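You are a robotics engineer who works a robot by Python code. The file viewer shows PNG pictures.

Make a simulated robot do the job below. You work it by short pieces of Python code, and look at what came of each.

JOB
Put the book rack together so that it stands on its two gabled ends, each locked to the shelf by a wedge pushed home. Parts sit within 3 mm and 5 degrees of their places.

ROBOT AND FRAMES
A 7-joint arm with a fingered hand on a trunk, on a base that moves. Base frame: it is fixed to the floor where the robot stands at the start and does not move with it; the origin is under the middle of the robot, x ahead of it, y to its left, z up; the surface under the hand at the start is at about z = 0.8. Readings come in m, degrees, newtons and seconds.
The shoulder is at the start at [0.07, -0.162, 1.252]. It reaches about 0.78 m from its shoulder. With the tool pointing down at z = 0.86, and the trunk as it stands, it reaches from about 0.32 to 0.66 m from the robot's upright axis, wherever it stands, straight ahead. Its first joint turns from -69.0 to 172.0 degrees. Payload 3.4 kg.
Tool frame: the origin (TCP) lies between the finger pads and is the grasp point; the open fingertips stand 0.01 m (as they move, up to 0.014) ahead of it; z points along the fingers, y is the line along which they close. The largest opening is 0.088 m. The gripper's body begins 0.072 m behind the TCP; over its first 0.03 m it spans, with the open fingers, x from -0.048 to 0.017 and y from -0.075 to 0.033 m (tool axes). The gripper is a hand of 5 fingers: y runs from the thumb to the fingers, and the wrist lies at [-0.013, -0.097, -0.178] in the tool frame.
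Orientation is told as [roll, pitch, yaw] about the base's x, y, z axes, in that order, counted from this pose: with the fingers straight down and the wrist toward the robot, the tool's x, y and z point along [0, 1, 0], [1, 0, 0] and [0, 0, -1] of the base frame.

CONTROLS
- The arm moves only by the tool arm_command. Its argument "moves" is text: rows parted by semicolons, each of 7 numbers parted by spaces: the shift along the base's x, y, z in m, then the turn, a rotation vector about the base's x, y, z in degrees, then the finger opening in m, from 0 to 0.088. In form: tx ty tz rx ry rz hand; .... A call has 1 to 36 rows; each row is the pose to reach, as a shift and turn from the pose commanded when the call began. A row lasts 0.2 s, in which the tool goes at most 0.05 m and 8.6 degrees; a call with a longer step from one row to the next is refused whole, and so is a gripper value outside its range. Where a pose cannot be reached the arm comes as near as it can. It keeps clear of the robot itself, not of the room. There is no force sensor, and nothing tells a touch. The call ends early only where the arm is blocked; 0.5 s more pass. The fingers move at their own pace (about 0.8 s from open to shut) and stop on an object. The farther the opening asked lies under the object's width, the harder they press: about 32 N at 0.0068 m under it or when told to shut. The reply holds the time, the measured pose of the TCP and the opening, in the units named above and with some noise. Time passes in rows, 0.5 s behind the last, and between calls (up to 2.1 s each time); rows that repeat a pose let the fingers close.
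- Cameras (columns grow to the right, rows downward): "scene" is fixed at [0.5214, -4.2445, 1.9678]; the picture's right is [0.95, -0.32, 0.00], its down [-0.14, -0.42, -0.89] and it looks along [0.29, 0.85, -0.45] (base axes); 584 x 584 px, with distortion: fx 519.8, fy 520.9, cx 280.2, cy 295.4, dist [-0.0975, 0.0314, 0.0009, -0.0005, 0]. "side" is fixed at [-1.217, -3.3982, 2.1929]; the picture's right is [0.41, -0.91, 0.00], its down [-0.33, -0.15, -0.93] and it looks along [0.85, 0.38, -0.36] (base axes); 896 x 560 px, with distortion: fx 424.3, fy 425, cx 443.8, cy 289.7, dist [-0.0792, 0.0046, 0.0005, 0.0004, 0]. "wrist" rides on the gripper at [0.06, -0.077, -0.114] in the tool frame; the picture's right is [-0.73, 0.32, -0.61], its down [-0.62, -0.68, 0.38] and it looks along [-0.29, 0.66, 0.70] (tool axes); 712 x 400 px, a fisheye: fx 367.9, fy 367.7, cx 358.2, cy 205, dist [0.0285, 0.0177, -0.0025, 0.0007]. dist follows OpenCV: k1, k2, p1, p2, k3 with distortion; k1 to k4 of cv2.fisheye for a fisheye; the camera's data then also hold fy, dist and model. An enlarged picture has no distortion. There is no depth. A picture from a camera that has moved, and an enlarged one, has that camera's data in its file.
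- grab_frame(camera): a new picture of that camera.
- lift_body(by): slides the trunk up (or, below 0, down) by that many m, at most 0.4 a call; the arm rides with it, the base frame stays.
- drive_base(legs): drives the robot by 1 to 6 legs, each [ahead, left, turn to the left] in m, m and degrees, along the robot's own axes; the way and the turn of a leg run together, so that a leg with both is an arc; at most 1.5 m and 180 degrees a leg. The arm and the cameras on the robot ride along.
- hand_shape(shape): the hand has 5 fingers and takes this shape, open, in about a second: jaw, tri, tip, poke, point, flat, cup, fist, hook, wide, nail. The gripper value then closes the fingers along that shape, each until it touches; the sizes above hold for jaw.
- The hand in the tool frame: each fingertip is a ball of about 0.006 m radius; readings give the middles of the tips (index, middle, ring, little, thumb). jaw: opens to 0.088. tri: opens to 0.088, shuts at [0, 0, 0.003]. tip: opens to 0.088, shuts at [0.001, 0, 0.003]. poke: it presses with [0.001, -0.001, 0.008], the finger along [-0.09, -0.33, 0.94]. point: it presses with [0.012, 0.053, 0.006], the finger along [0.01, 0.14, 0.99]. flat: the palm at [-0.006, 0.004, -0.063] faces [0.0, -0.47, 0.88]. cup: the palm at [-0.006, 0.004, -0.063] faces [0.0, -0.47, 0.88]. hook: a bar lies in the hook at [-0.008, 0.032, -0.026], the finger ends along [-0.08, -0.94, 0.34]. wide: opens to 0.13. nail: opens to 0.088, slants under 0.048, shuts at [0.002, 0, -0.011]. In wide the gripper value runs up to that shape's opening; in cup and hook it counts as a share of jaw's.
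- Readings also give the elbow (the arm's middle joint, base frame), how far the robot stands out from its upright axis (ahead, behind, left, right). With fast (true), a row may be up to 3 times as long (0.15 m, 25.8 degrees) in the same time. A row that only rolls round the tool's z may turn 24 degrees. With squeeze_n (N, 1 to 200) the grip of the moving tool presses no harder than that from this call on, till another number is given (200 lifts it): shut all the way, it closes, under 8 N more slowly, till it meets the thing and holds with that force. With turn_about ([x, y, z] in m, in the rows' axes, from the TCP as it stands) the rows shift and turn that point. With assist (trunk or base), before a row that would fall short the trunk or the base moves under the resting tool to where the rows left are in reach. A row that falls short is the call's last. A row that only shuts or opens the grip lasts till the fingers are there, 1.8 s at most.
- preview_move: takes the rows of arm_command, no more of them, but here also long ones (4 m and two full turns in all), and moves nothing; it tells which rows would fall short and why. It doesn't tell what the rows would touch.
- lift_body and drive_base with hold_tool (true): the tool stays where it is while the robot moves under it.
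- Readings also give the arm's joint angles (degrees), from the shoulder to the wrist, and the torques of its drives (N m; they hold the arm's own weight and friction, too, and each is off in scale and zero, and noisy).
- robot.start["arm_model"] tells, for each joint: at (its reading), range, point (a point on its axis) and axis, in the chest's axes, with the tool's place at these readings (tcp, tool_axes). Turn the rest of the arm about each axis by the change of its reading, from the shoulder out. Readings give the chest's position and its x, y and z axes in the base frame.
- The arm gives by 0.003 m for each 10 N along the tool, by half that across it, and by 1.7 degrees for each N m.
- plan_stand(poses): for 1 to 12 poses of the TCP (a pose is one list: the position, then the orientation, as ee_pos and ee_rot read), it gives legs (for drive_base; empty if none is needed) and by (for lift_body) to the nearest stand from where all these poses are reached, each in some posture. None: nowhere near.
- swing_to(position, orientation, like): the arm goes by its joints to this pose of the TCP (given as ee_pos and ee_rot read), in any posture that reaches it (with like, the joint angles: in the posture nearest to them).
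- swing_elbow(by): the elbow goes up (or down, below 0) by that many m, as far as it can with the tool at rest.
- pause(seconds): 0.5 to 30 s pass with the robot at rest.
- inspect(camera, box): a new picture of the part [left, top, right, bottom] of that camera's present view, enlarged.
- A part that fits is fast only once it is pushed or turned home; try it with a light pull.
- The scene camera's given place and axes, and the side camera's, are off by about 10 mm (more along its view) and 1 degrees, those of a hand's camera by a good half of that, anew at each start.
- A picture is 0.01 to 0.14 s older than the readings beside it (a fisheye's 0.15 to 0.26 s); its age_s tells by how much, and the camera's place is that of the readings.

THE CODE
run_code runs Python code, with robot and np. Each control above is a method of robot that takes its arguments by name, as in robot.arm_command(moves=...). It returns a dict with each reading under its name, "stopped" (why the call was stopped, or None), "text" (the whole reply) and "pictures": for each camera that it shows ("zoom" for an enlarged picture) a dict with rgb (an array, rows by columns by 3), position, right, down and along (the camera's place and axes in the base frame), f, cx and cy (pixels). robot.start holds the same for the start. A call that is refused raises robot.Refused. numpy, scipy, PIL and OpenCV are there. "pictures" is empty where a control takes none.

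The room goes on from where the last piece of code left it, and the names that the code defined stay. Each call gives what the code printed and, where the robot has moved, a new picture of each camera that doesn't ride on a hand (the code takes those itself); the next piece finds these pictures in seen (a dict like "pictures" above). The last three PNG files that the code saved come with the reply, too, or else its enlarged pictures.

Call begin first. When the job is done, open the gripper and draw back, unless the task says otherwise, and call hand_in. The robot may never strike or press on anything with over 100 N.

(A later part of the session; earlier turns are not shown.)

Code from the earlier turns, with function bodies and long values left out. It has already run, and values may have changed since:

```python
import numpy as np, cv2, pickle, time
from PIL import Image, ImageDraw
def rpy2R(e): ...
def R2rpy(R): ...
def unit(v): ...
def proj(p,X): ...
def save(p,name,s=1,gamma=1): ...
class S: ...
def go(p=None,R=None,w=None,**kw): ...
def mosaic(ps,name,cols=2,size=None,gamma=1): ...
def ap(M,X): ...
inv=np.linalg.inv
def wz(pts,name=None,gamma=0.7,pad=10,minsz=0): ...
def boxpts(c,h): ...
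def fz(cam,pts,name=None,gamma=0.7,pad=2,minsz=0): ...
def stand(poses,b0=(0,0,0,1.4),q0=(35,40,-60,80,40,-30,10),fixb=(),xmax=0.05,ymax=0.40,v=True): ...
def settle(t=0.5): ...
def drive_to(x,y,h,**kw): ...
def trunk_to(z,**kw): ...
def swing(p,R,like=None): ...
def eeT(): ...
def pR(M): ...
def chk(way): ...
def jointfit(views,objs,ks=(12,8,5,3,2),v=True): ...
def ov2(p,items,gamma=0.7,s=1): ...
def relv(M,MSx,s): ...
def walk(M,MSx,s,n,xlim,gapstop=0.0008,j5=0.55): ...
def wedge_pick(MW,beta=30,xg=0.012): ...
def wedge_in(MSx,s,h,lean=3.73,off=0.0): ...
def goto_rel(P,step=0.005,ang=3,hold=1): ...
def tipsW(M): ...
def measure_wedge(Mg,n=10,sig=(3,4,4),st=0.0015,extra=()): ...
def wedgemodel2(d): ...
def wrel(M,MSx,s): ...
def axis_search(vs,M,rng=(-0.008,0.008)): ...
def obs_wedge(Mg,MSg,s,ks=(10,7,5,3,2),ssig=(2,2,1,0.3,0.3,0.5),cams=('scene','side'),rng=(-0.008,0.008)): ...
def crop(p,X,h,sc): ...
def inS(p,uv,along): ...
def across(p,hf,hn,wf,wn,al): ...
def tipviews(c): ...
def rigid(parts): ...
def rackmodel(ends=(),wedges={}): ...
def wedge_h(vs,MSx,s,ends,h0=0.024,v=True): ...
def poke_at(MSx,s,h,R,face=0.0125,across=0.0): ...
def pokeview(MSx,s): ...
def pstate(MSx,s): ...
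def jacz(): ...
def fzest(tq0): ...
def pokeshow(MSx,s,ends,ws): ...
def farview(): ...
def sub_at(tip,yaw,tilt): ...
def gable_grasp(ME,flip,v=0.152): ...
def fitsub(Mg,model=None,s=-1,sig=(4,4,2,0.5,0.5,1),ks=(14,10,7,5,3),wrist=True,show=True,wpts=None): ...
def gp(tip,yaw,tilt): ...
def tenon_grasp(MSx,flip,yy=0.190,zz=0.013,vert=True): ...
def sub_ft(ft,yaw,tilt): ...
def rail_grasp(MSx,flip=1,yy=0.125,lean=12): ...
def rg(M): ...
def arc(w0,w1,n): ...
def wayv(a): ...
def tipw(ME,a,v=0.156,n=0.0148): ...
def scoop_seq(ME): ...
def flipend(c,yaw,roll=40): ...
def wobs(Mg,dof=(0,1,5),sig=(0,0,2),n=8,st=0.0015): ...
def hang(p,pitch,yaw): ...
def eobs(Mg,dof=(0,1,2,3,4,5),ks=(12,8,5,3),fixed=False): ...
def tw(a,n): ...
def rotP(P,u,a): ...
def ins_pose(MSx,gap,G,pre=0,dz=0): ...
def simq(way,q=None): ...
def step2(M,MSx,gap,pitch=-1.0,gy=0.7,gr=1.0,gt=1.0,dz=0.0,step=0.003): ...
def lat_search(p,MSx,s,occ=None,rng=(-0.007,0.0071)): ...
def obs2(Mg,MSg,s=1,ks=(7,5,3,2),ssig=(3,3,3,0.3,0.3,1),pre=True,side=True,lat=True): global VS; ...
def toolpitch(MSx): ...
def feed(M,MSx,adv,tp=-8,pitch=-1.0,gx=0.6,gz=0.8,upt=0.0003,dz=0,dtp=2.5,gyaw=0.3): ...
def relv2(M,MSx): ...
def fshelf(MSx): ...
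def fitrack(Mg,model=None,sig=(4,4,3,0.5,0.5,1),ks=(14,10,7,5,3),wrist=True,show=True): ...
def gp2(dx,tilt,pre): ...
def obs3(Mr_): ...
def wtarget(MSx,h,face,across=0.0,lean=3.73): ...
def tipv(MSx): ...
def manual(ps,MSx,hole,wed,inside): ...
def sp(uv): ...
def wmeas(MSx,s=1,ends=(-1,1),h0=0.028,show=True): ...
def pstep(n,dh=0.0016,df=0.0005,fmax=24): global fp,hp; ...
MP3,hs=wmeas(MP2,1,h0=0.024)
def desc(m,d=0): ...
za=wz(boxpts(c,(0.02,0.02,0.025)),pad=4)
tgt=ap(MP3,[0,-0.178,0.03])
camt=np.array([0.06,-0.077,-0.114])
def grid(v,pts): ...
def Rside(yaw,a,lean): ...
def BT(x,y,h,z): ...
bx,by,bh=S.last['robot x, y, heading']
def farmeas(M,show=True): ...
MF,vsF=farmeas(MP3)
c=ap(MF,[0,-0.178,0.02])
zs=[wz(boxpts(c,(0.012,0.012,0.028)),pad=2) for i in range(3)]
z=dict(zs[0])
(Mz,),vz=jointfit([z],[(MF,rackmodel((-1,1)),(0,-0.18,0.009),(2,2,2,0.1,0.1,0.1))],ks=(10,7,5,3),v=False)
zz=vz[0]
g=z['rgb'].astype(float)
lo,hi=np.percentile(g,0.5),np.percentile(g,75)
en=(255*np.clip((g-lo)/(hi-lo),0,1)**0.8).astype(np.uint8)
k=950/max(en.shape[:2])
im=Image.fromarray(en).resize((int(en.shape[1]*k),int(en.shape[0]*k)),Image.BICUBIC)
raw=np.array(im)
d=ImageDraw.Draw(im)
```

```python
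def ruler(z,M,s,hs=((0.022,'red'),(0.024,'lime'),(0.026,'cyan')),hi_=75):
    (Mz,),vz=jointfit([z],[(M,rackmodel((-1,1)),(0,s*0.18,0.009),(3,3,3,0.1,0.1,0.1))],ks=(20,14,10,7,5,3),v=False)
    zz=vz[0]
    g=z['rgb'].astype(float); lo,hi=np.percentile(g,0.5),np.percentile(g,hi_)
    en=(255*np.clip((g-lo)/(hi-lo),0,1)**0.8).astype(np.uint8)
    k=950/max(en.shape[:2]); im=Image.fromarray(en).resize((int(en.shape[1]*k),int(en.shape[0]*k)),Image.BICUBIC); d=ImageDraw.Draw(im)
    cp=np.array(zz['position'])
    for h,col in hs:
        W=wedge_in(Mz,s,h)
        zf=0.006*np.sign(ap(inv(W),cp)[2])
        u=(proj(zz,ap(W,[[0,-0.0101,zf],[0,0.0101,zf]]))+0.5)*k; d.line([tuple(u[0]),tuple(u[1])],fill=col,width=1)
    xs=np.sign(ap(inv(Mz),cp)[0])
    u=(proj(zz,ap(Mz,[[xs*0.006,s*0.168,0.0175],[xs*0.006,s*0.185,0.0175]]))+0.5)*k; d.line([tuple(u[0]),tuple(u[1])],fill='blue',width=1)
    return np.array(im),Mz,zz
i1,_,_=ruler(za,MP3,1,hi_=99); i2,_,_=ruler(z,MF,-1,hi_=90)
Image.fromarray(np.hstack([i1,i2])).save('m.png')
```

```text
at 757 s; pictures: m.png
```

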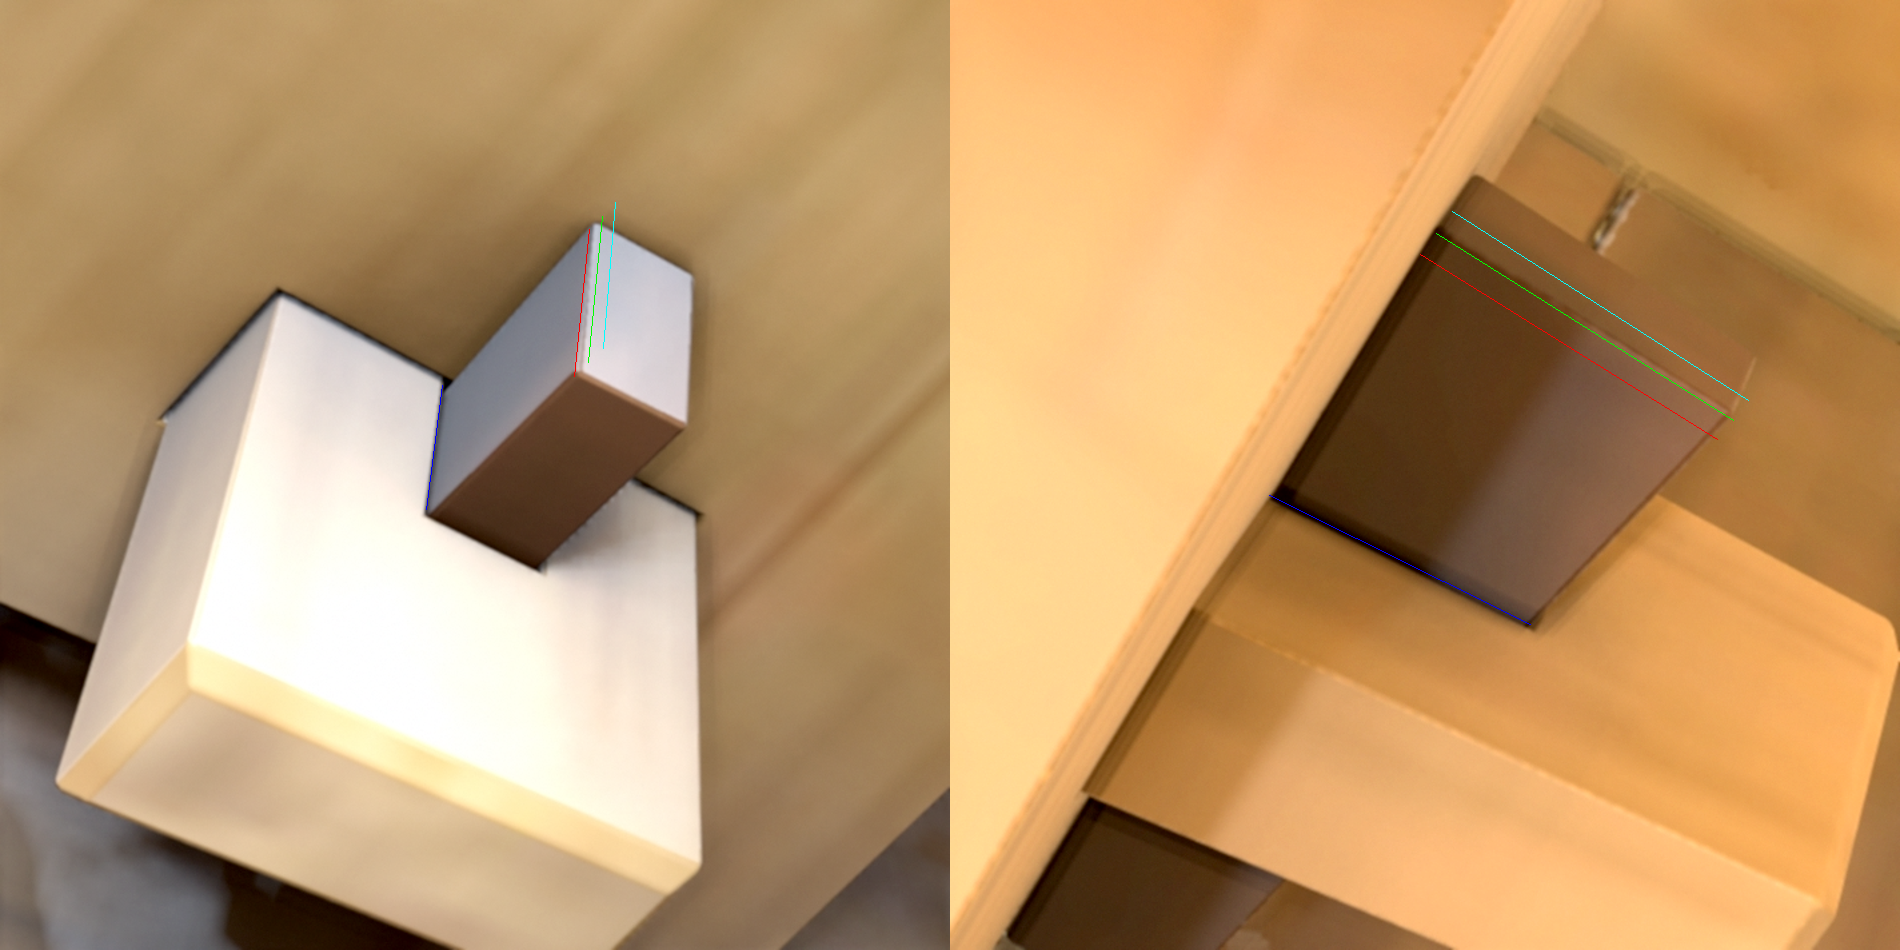

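```python
for yaw,a_,lean in ((87,6,18),(85,6,20),(84,8,20),(88,8,16),(82,8,22)):
    R=Rside(yaw,a_,lean); Ps=[poke_at(MF,-1,h,R,face=f) for h,f in ((0.05,0.028),(0.03,0.014),(0.0,0.006))]
    o=stand([pR(P) for P in Ps],b0=(0.06,0.23,70,1.08),q0=(25,89,-43,39,-10,65,108),xmax=0.06,v=False)
    # clearance of hand points from the end's face (mm), ball on the head
    P=poke_at(MF,-1,0.024,R,face=0.012)
    pts={'thumbtip':[0.0107,-0.0025,-0.0344],'thumbIP':[0.02,-0.02,-0.04],'thumbbase':[0.02,-0.045,-0.06],'idxPIP':[0.014,0.017,-0.037],'idxMCP':[0.02,0.02,-0.075],'cam':camt}
    s_=' '.join('%s(%.0f,%.0f,%.0f)'%((k,)+tuple((ap(inv(MF),ap(P,v))*[1,-1,1]-[0,0.168,0.0175])*1e3)) for k,v in pts.items())
    print(yaw,a_,lean,'finger',(R@[-0.09,-0.33,0.94]).round(2),np.round(o[0],3).tolist(),np.round(o[1]).tolist()); print('    ',s_)
```

```text
87 6 18 finger [-0.22  0.09 -0.97] [0.061, 0.226, 70.033, 1.09] [[71.0, 78.0, -79.0, 31.0, -22.0, 73.0, 111.0], [61.0, 82.0, -75.0, 41.0, -18.0, 66.0, 110.0], [53.0, 82.0, -72.0, 43.0, -12.0, 63.0, 105.0]]
     thumbtip(-19,13,64) thumbIP(-36,2,65) thumbbase(-67,3,73) idxPIP(-2,14,75) idxMCP(-15,18,111) cam(-117,-27,120)
85 6 20 finger [-0.25  0.09 -0.97] [0.06, 0.223, 71.038, 1.095] [[67.0, 79.0, -77.0, 32.0, -21.0, 71.0, 113.0], [58.0, 83.0, -73.0, 41.0, -16.0, 65.0, 111.0], [49.0, 83.0, -70.0, 43.0, -10.0, 62.0, 107.0]]
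     thumbtip(-18,13,65) thumbIP(-36,2,66) thumbbase(-67,2,74) idxPIP(-1,15,75) idxMCP(-14,21,111) cam(-115,-27,123)
84 8 20 finger [-0.24  0.12 -0.96] [0.06, 0.208, 72.525, 1.1] [[61.0, 81.0, -72.0, 34.0, -18.0, 67.0, 113.0], [52.0, 84.0, -70.0, 43.0, -12.0, 61.0, 110.0], [44.0, 83.0, -68.0, 45.0, -5.0, 58.0, 104.0]]
     thumbtip(-19,13,64) thumbIP(-36,1,65) thumbbase(-67,0,72) idxPIP(-3,15,75) idxMCP(-16,20,111) cam(-116,-31,120)
88 8 16 finger [-0.18  0.13 -0.98] [0.06, 0.212, 70.473, 1.087] [[69.0, 78.0, -77.0, 33.0, -20.0, 70.0, 109.0], [60.0, 82.0, -74.0, 42.0, -16.0, 64.0, 107.0], [52.0, 82.0, -71.0, 44.0, -10.0, 61.0, 102.0]]
     thumbtip(-20,11,64) thumbIP(-38,1,64) thumbbase(-69,2,70) idxPIP(-4,12,75) idxMCP(-18,15,111) cam(-121,-29,114)
82 8 22 finger [-0.27  0.12 -0.96] [0.06, 0.21, 74.097, 1.106] [[53.0, 83.0, -66.0, 35.0, -16.0, 66.0, 114.0], [43.0, 86.0, -65.0, 44.0, -8.0, 60.0, 110.0], [36.0, 85.0, -64.0, 45.0, -1.0, 58.0, 105.0]]
     thumbtip(-19,13,64) thumbIP(-35,1,66) thumbbase(-67,-0,74) idxPIP(-2,16,75) idxMCP(-16,22,111) cam(-113,-31,123)
at 757 s; pictures: none, as the robot has not moved
```

```python
Rq=Rside(89,7,18)
Ps=[poke_at(MF,-1,0.05,Rq,face=0.022,across=-0.11),poke_at(MF,-1,0.045,Rq,face=0.022),poke_at(MF,-1,0.03,Rq,face=0.015),poke_at(MF,-1,0.0,Rq,face=0.007)]
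o=stand([pR(P) for P in Ps],b0=(0.06,0.2,70,1.08),q0=(25,89,-43,39,-10,65,108),xmax=0.06,v=False); print(np.round(o[0],3),np.round(o[1]))
BQ=o[0]; QQ=o[1]
go([0.81,0.30,0.94],rpy2R([0,-30,66]))
trunk_to(1.26)
drive_to(-0.11,0.10,70)
```

```text
[ 0.061  0.194 68.501  1.075] [[ 68.  87. -80.  36. -15.  78. 107.]
 [ 77.  73. -84.  29. -21.  72. 112.]
 [ 73.  75. -83.  34. -20.  69. 111.]
 [ 66.  75. -80.  37. -15.  65. 107.]]
t 758.5 pos [0.8066, 0.3014, 0.9386] rot [-0.3, -30.0, 66.2] w 0.0001 stop None 
  q [-31.8, 76.9, 37.7, 51.5, 135.4, -40.8, -66.4] tq [2.51, 13.03, 4.77, 1.06, 0.41, 0.25, 0.02] elb [0.502, 0.0352, 1.0674] base [0.0398, 0.0998, 75.0] chest [0.0403, 0.0966, 1.1219]
  err mm [-3.4  1.4 -1.4] deg [-0.1053 -0.2375  0.05  ]
t 764.1 pos [0.6719, 0.2352, 1.0759] rot [-0.4, -30.0, 61.5] w 0.0001 stop None 
  q [-33.3, 77.5, 38.1, 51.4, 136.9, -40.5, -66.8] tq [2.82, 13.0, 4.73, 0.77, 0.49, 0.17, -0.01] elb [0.3505, -0.005, 1.2023] base [-0.112, 0.0965, 70.4] chest [-0.108, 0.0954, 1.2562]
at 764 s; pictures: scene, side
```

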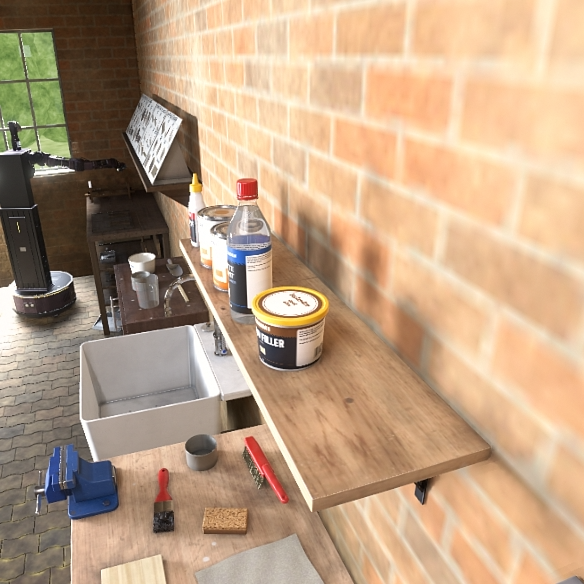

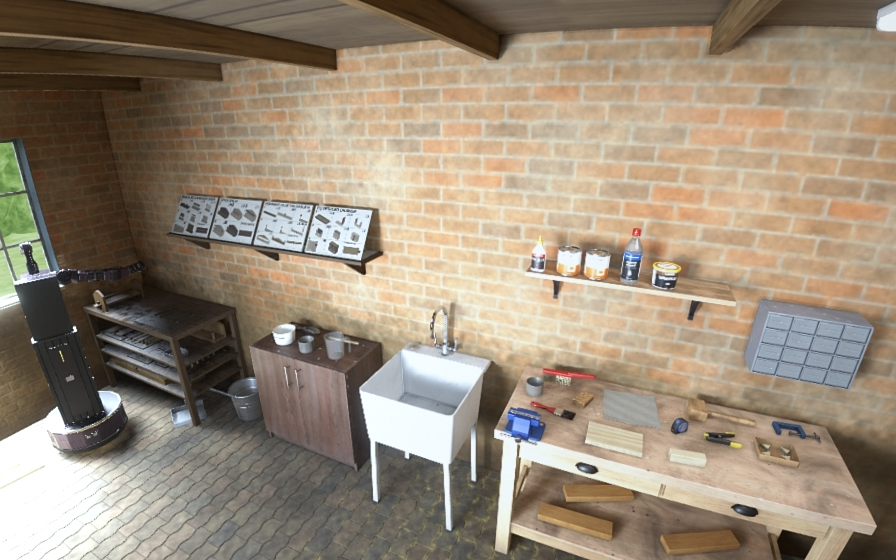

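```python
BQ=np.array([0.06,0.20,69,1.08])
bx,by,bh=S.last['robot x, y, heading']
Pnow=BT(bx,by,bh,S.last['chest position'][2])@inv(BT(*BQ))@poke_at(MF,-1,0.05,Rq,face=0.015,across=-0.11)
print(Pnow[:3,3],R2rpy(Pnow[:3,:3]))
swing(*pR(Pnow),like=[55,87,-70,40,-12,72,105])
```

```text
[0.5653 0.2558 1.0978] [ 19.8219 -24.3348  81.9001]
t 768.6 pos [0.5649, 0.2543, 1.0973] rot [20.0, -24.3, 81.9] w 0.0001 stop None 
  q [6.9, 94.8, -29.1, 44.6, -4.5, 74.5, 104.2] tq [3.63, 15.87, 3.83, -1.66, 0.74, -0.06, -0.06] elb [0.3619, 0.0275, 1.253] base [-0.112, 0.0965, 70.4] chest [-0.109, 0.0958, 1.2375]
at 769 s; pictures: scene, side
```

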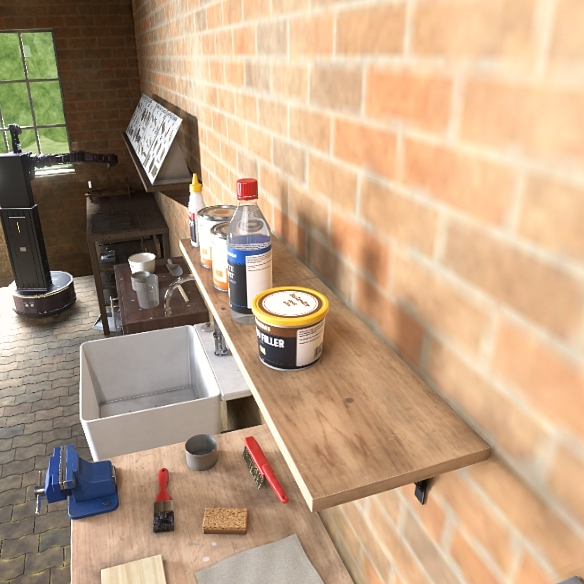

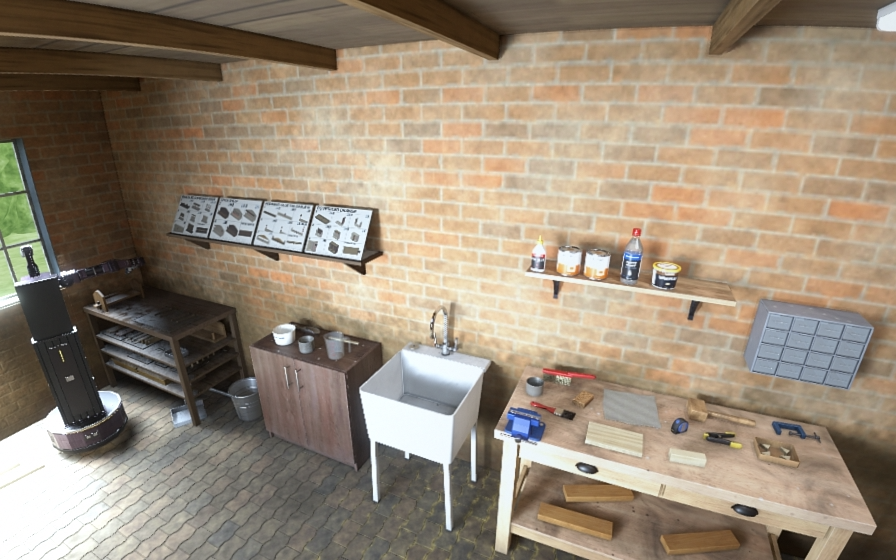

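```python
drive_to(0.03,0.20,69)
if not S.last['stopped']: drive_to(0.06,0.20,69)
print(S.last['stands out'])
c=(0.3,0.2,0.3); v=fz('scene',boxpts(c,(0.3,0.2,0.35))); save(v['rgb'],'p1') if False else Image.fromarray((255*(v['rgb']/255.)**0.6).astype(np.uint8)).save('p1.png')
```

```text
t 771.4 pos [0.7142, 0.3462, 1.0982] rot [19.9, -24.2, 80.6] w 0.0001 stop None 
  q [6.9, 95.1, -29.9, 45.0, -3.7, 74.1, 103.9] tq [3.84, 15.3, 4.13, -1.77, 0.69, 0.02, 0.0] elb [0.509, 0.1209, 1.2552] base [0.0356, 0.2044, 68.8] chest [0.0367, 0.2026, 1.2385]
t 773.1 pos [0.7394, 0.342, 1.0979] rot [19.9, -24.3, 80.7] w 0.0001 stop None 
  q [6.9, 95.0, -29.9, 44.9, -3.7, 74.2, 103.8] tq [3.73, 15.43, 3.91, -1.67, 0.76, -0.02, -0.01] elb [0.5301, 0.1178, 1.2537] base [0.0601, 0.1999, 68.8] chest [0.0625, 0.198, 1.2387]
[0.41, 0.261, 0.261, 0.737]
at 773 s; pictures: scene, side, p1.png
```

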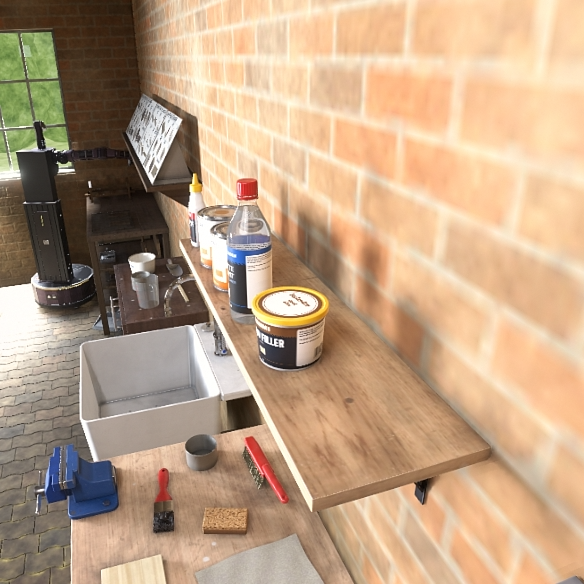

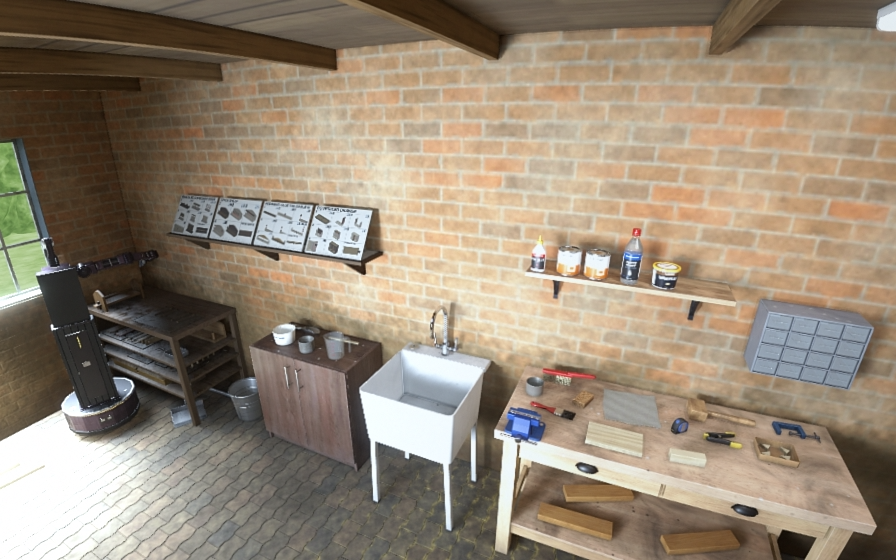

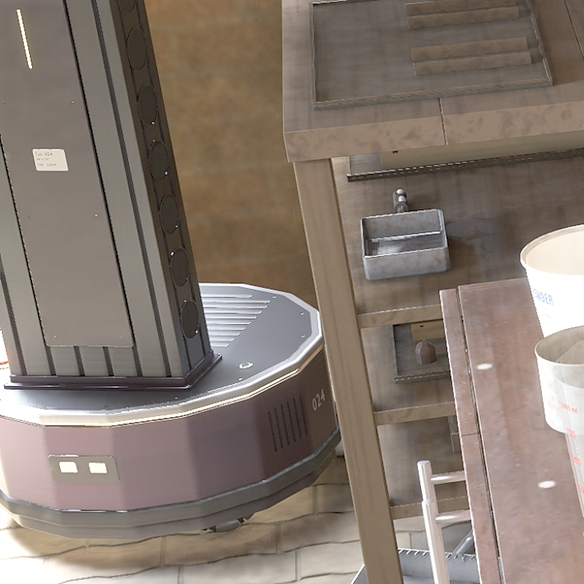

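```python
trunk_to(1.085)
print(S.last['ee_pos'],S.last['joint angles'],S.last['elbow'])
def farfit(M):
    c=ap(M,[-0.02,-0.17,0.04]); z=wz(boxpts(c,(0.05,0.08,0.08)),pad=4); vs=[z]+[fz(cam,boxpts(c,(0.07,0.05,0.08))) for cam in ('scene','side')]
    (Mn,),vs=jointfit(vs,[(M,rackmodel((-1,1),{-1:0.025}),(0,-0.17,0.03),(3,3,3,0.3,0.3,0.5))],ks=(20,14,10,7,5,3),v=False)
    out=[]
    for v in vs:
        w=dict(v); w['rgb']=(255*np.clip(v['rgb']/230.,0,1)**0.7).astype(np.uint8); out.append(ov2(w,[(Mn,rackmodel((-1,1),{-1:0.025}))]))
    mosaic(out,'m',cols=3,size=660); print('shift',((ap(Mn,[0,-0.18,0.04])-ap(M,[0,-0.18,0.04]))*1e3).round(1)); return Mn,vs
MF2,vs=farfit(MF); pstate(MF2,-1)
way=[pR(poke_at(MF2,-1,h,Rq,face=f,across=a_)) for h,f,a_ in ((0.05,0.02,-0.11),(0.045,0.02,-0.03),(0.04,0.018,0),(0.0,0.007,0))]
print(chk(way))
```

```text
[0.7374, 0.3428, 0.9436] [5.1, 95.3, -28.7, 44.8, -3.0, 74.2, 103.6] [0.5341, 0.1186, 1.1019]
shift [-2.3 -0.9 -0.7]
ball: across -111.0 face 13.5 h 73.7 | tq [4.09, 15.07, 3.82, -1.7, 0.71, 0.01, -0.01] [0.002, -0.0003, 0.0017]
every row is in reach
True
at 776 s; pictures: scene, side, m.png
```

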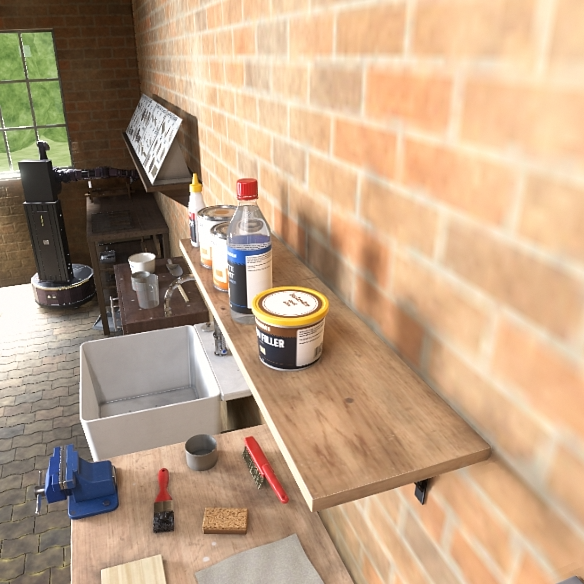

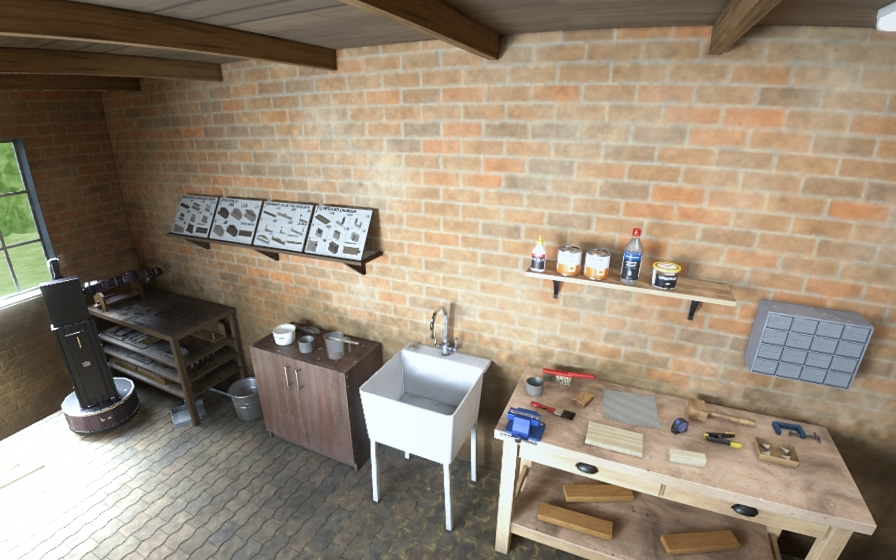

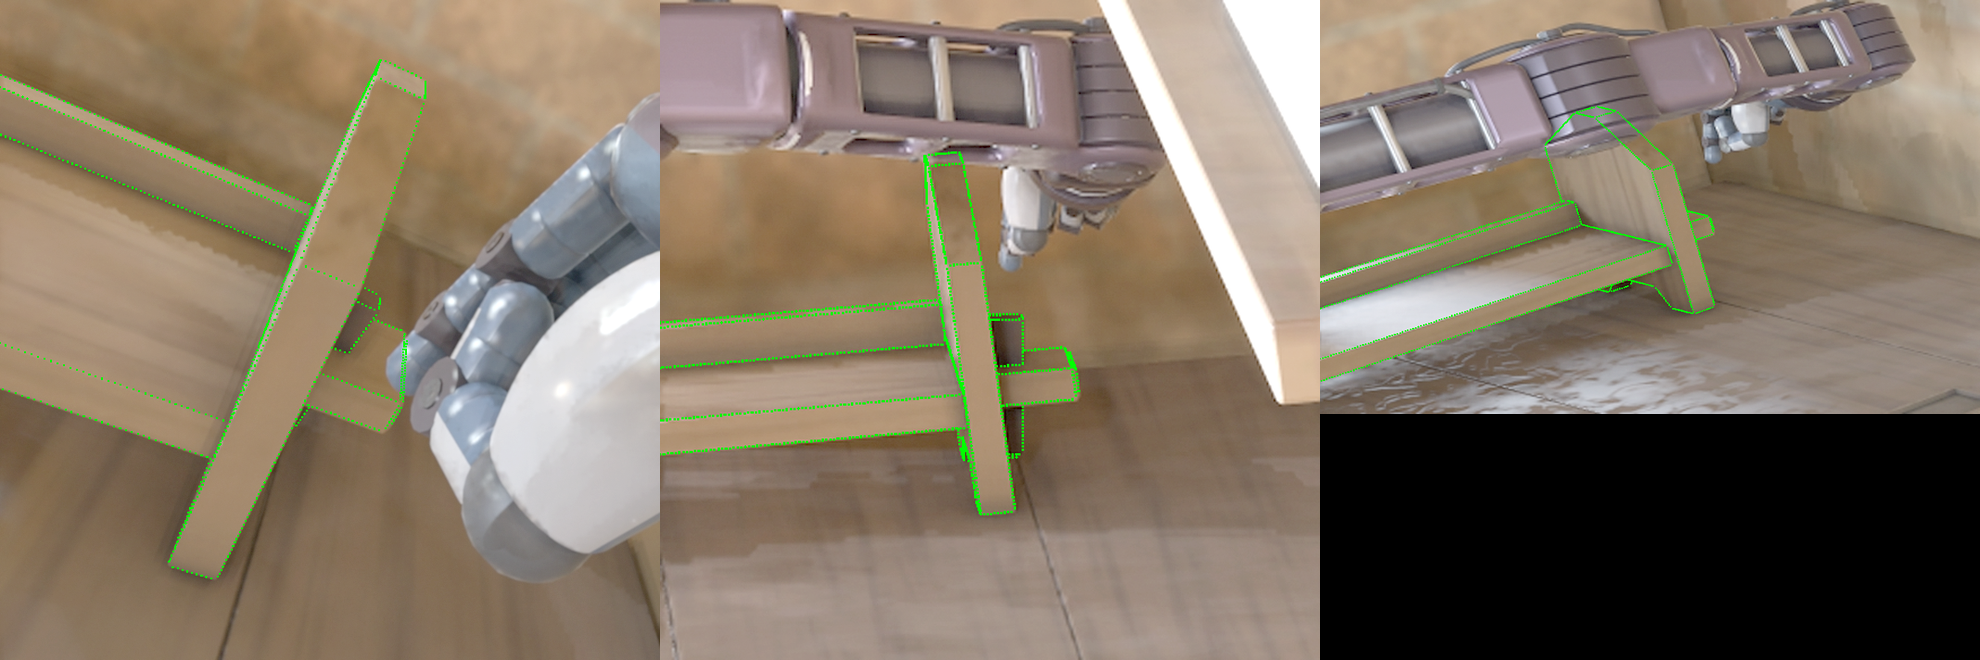

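```python
go(*way[0],step=0.015,q=True)
go(*pR(poke_at(MF2,-1,0.045,Rq,face=0.02,across=-0.05)),step=0.015)
pstate(MF2,-1)
MF3,vs=farfit(MF2)
if not S.last['stopped']:
    go(*pR(poke_at(MF3,-1,0.04,Rq,face=0.018,across=0.0)),step=0.012)
    settle(0.5)
    MF3,vs=farfit(MF3); pstate(MF3,-1)
```

```text
t 778.4 pos [0.745, 0.4027, 0.9171] rot [20.0, -24.1, 80.7] w 0.0001 stop None 
  q [34.9, 77.5, -22.3, 38.5, -43.5, 76.6, 116.9] tq [5.43, 12.78, 3.81, 1.11, 0.76, -0.18, 0.01] elb [0.5389, 0.1608, 1.036] base [0.0601, 0.1999, 68.8] chest [0.0623, 0.1977, 1.084]
  err mm [1.1733 0.8718 0.993 ] deg [-0.2052  0.1986  0.273 ]
ball: across -51.1 face 21.1 h 47.1 | tq [5.43, 12.78, 3.81, 1.11, 0.76, -0.18, 0.01] [0.002, -0.0003, 0.0017]
shift [ 0.9  1.2 -0.1]
t 779.8 pos [0.7456, 0.4533, 0.9125] rot [20.0, -24.1, 80.7] w 0.0001 stop None 
  q [50.0, 69.9, -27.5, 33.3, -54.5, 76.4, 119.2] tq [7.36, 8.93, 3.2, 2.07, 0.63, -0.27, 0.03] elb [0.5405, 0.2045, 1.0285] base [0.0601, 0.1999, 68.8] chest [0.0628, 0.1977, 1.0831]
  err mm [2.8032 0.2565 1.4109] deg [-0.2052  0.1986  0.273 ]
shift [ 1.2 -1.   0.4]
ball: across -0.8 face 19.5 h 42.2 | tq [7.01, 10.04, 2.93, 1.73, 0.69, -0.18, 0.0] [0.002, -0.0003, 0.0017]
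at 780 s; pictures: scene, side, m.png
```

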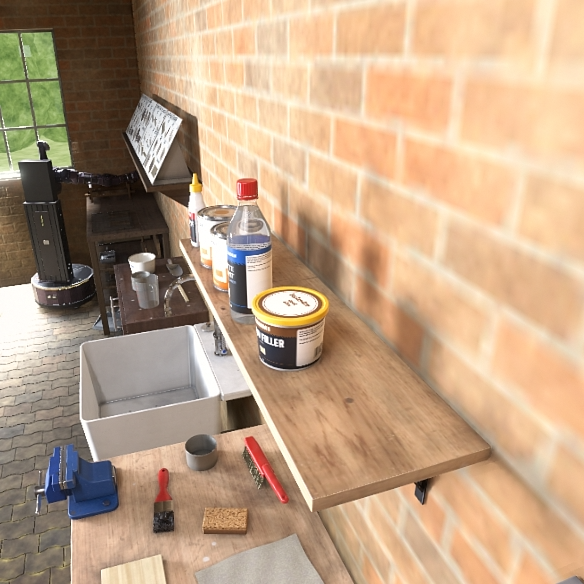

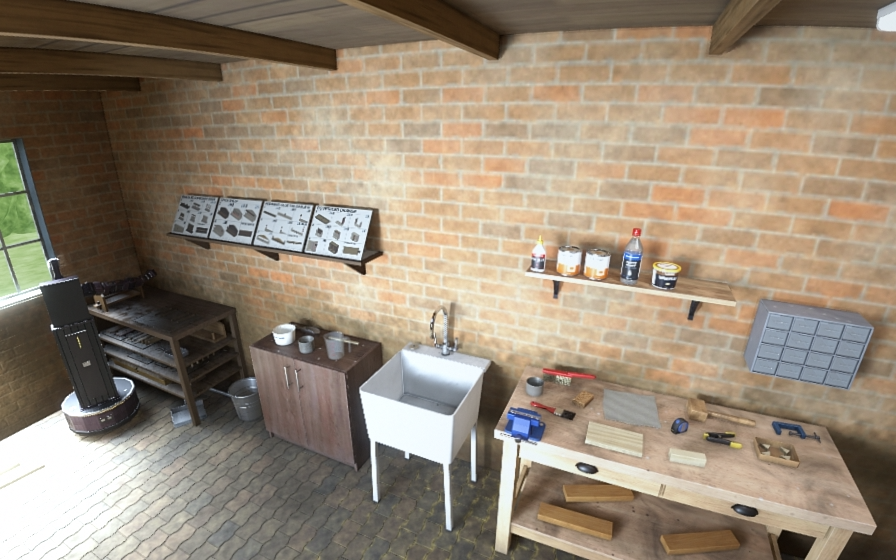

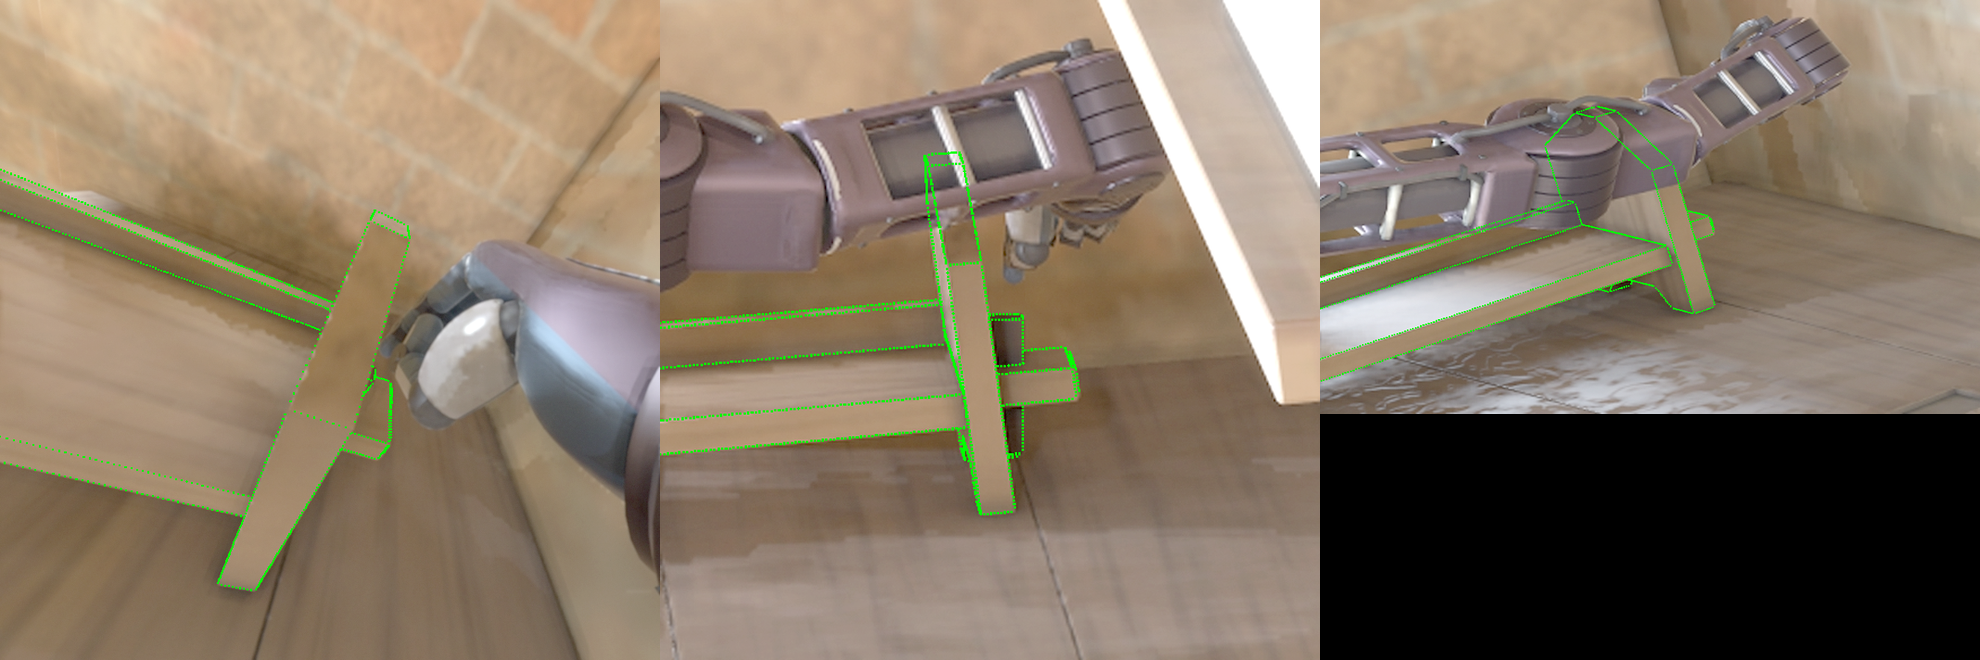

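```python
r=robot.swing_elbow(by=0.05); print(r['joint angles'],r['elbow'],r['ee_pos'],r['stopped']); S.last=r
P=poke_at(MF3,-1,0.03,Rq,face=0.0145,across=0.0); goto_rel(P,step=0.004)
settle(0.5)
MF4,vs=farfit(MF3); pstate(MF4,-1)
def farshow(M,h=0.025,rule=True):
    c=ap(M,[0,-0.18,0.04]); z=wz(boxpts(c,(0.015,0.02,0.028)),pad=2); a=fz('scene',boxpts(ap(MF3,[0,-0.18,0.04]),(0.04,0.03,0.05)))
    z=dict(z); z['rgb']=(255*np.clip(z['rgb']/200.,0,1)**0.7).astype(np.uint8)
    im=Image.fromarray(ov2(z,[(M,rackmodel((-1,1),{-1:h}))]))
    uv=proj(a,ap(MF3,[0,-0.18,0.04]))[0]; k=95; cr=np.array(Image.fromarray(a['rgb']).crop((int(uv[0])-k,int(uv[1])-k,int(uv[0])+k,int(uv[1])+k)).resize((950,950),Image.BICUBIC))
    cr=(255*np.clip(cr/200.,0,1)**0.7).astype(np.uint8)
    mosaic([np.array(im),cr],'m2',cols=2,size=950); return z,a
z,a=farshow(MF4)
```

```text
[85.7, 74.7, -107.2, 33.5, -5.8, 68.8, 106.0] [0.5455, 0.2013, 1.0714] [0.7451, 0.4521, 0.9122] None
shift [-1.  -0.2 -0. ]
ball: across -1.0 face 15.4 h 30.6 | tq [7.52, 1.48, 3.38, -1.77, 0.69, -0.02, 0.0] [0.002, -0.0003, 0.0017]
Traceback (most recent call last):
  File "code223", line 12, in <module>
    z,a=farshow(MF4)
        ~~~~~~~^^^^^
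  File "code223", line 8, in farshow
    im=Image.fromarray(ov2(z,[(M,rackmodel((-1,1),{-1:h}))]))
TypeError: a bytes-like object is required, not 'Image'
at 784 s; pictures: scene, side, m.png
```

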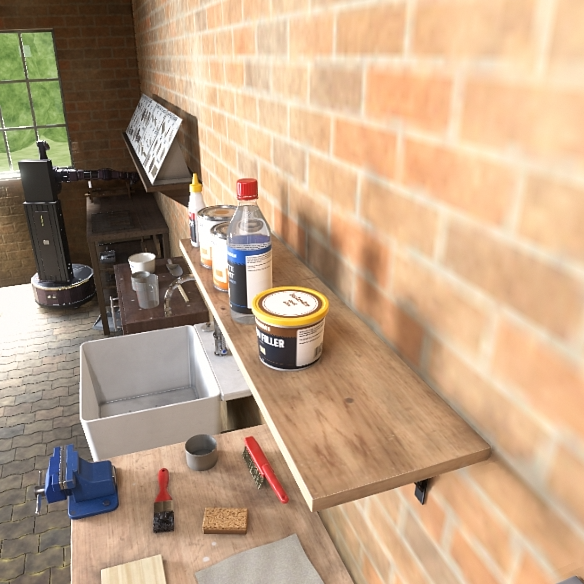

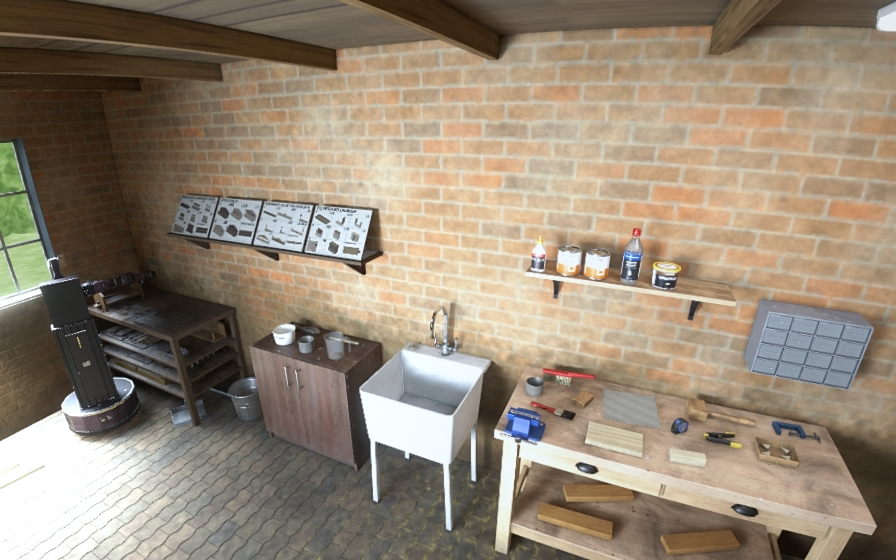

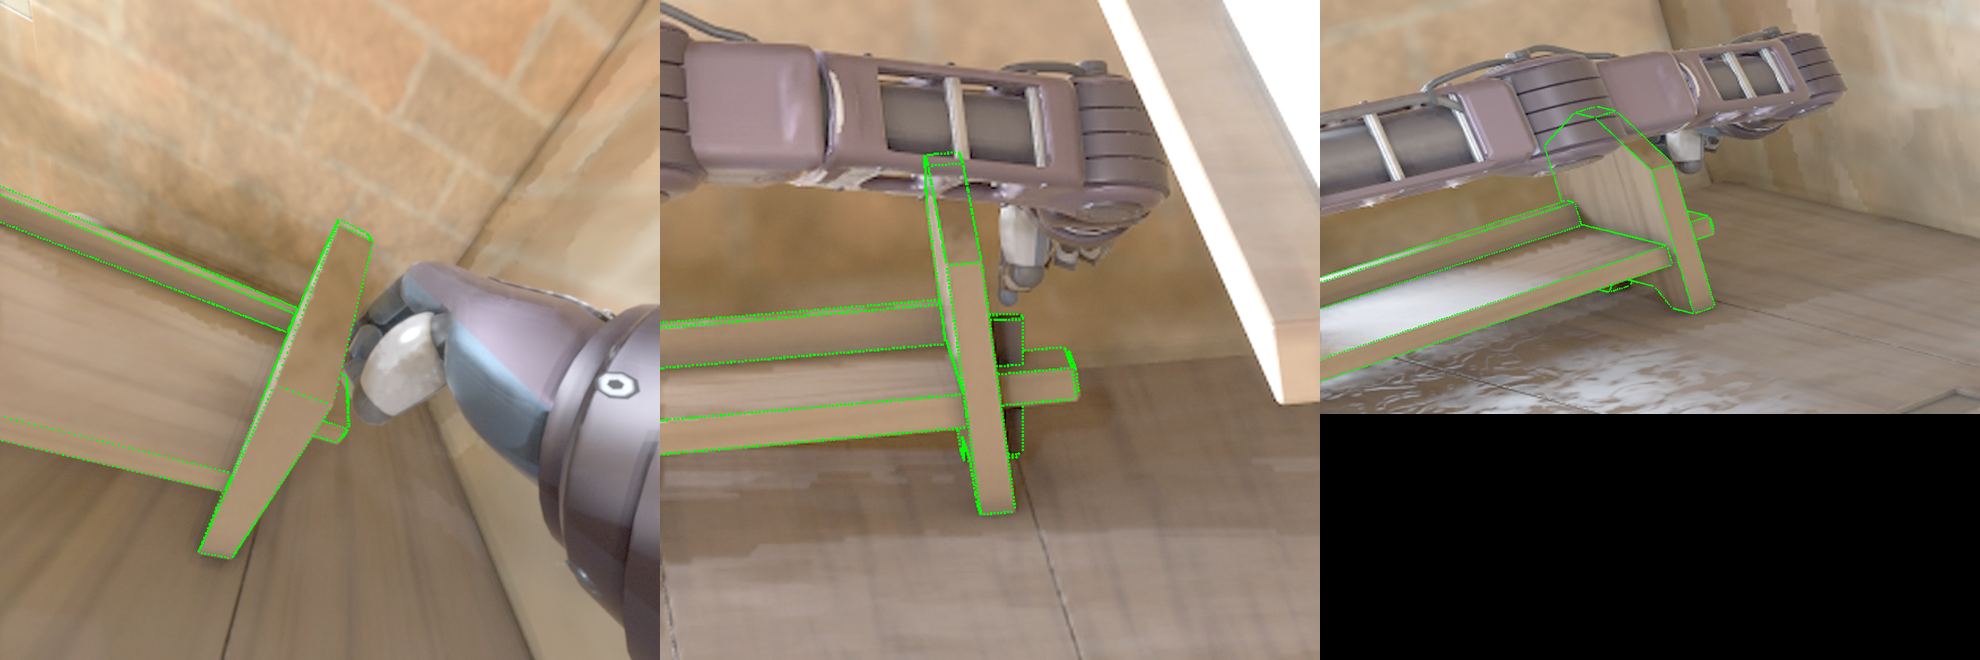

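```python
BOXF=boxpts(ap(MF3,[0,-0.18,0.03]),(0.04,0.03,0.05))
def fshot(n=2):
    vs=[fz('scene',BOXF) for i in range(n)]; v=dict(vs[0]); v['rgb']=np.mean([q['rgb'] for q in vs],axis=0); return v
ref=fshot(3); uv0=proj(ref,ap(MF3,[0,-0.178,0.025]))[0].astype(int)
def fcrop(v,k=85,size=640):
    cr=np.array(Image.fromarray(v['rgb'].astype(np.uint8)).crop((uv0[0]-k,uv0[1]-k-15,uv0[0]+k,uv0[1]+k-15)).resize((size,size),Image.BICUBIC))
    return (255*np.clip(cr/190.,0,1)**0.7).astype(np.uint8)
tqs=[]
for i in range(3):
    settle(0.5); tqs.append(S.last['joint torques'])
tq0=np.mean(tqs,axis=0)
dline=unit(Rq@np.array([-0.09,-0.33,0.94])); print(dline)
go(S.p+[-0.001,0.0,0],q=True)
p00=S.p.copy(); dep=0.0; LOG=[]
def fstep(n,ds=0.0016,fmax=14):
    global dep
    for i in range(n):
        dep+=ds; go(p00+dline*dep,q=True)
        F=fzest(tq0); v=fshot(); LOG.append((dep,F,v,dict(S.last)))
        t=ap(inv(MF4),ap(eeT(),S.last['fingertips'][0]))
        print('dep %.1f F'%(dep*1e3),F.round(1),'across %.1f face %.1f h %.1f'%(t[0]*1e3,(-t[1]-0.168)*1e3,(t[2]-0.0235)*1e3),S.last['fingertips'][0],S.last['joint torques'],S.last['ee_rot'])
        if abs(F[2])>fmax or S.last['stopped']: break
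fstep(7)
mosaic([fcrop(ref),fcrop(LOG[3][2]),fcrop(LOG[-1][2])],'m',cols=3,size=640)
```

```text
[-0.2182  0.1138 -0.9692]
dep 1.6 F [ 0.1  0.8 -0.5] across -0.5 face 13.0 h 27.3 [0.002, -0.0003, 0.0017] [6.83, 1.08, 3.48, -1.8, 0.69, -0.03, -0.04] [20.0, -24.3, 80.7]
dep 3.2 F [-0.   0.4  0.1] across -1.6 face 13.3 h 26.7 [0.002, -0.0003, 0.0017] [6.58, 1.43, 3.86, -1.81, 0.75, 0.02, -0.07] [19.9, -24.3, 80.7]
dep 4.8 F [-0.   0.2 -0.7] across 0.9 face 12.0 h 26.2 [0.0022, 0.0018, 0.0018] [6.56, 1.36, 3.47, -1.89, 0.57, 0.0, 0.01] [19.9, -24.3, 80.7]
dep 6.4 F [-0.8 -0.7 -2. ] across 2.9 face 12.6 h 24.5 [0.0019, 0.0029, 0.0028] [6.49, 1.63, 2.94, -1.53, 0.24, 0.13, 0.04] [20.0, -24.3, 80.6]
dep 8.0 F [-1.5 -0.6 -3.9] across 2.6 face 12.1 h 23.7 [0.0019, 0.0029, 0.0028] [5.03, 1.16, 2.39, -1.48, -0.03, 0.23, -0.03] [20.0, -24.4, 80.6]
dep 9.6 F [-2.1 -1.7 -6.4] across 1.5 face 12.6 h 22.7 [0.0006, 0.0014, 0.0029] [4.04, 1.85, 1.39, -0.82, -0.55, 0.3, -0.06] [19.9, -24.5, 80.7]
dep 11.2 F [ -1.9  -1.8 -10.2] across 2.8 face 10.9 h 24.1 [0.0021, 0.0024, 0.0027] [2.57, 1.55, 0.27, -0.89, -1.18, 0.15, -0.14] [19.9, -24.8, 80.4]
at 791 s; pictures: scene, side, m.png
```

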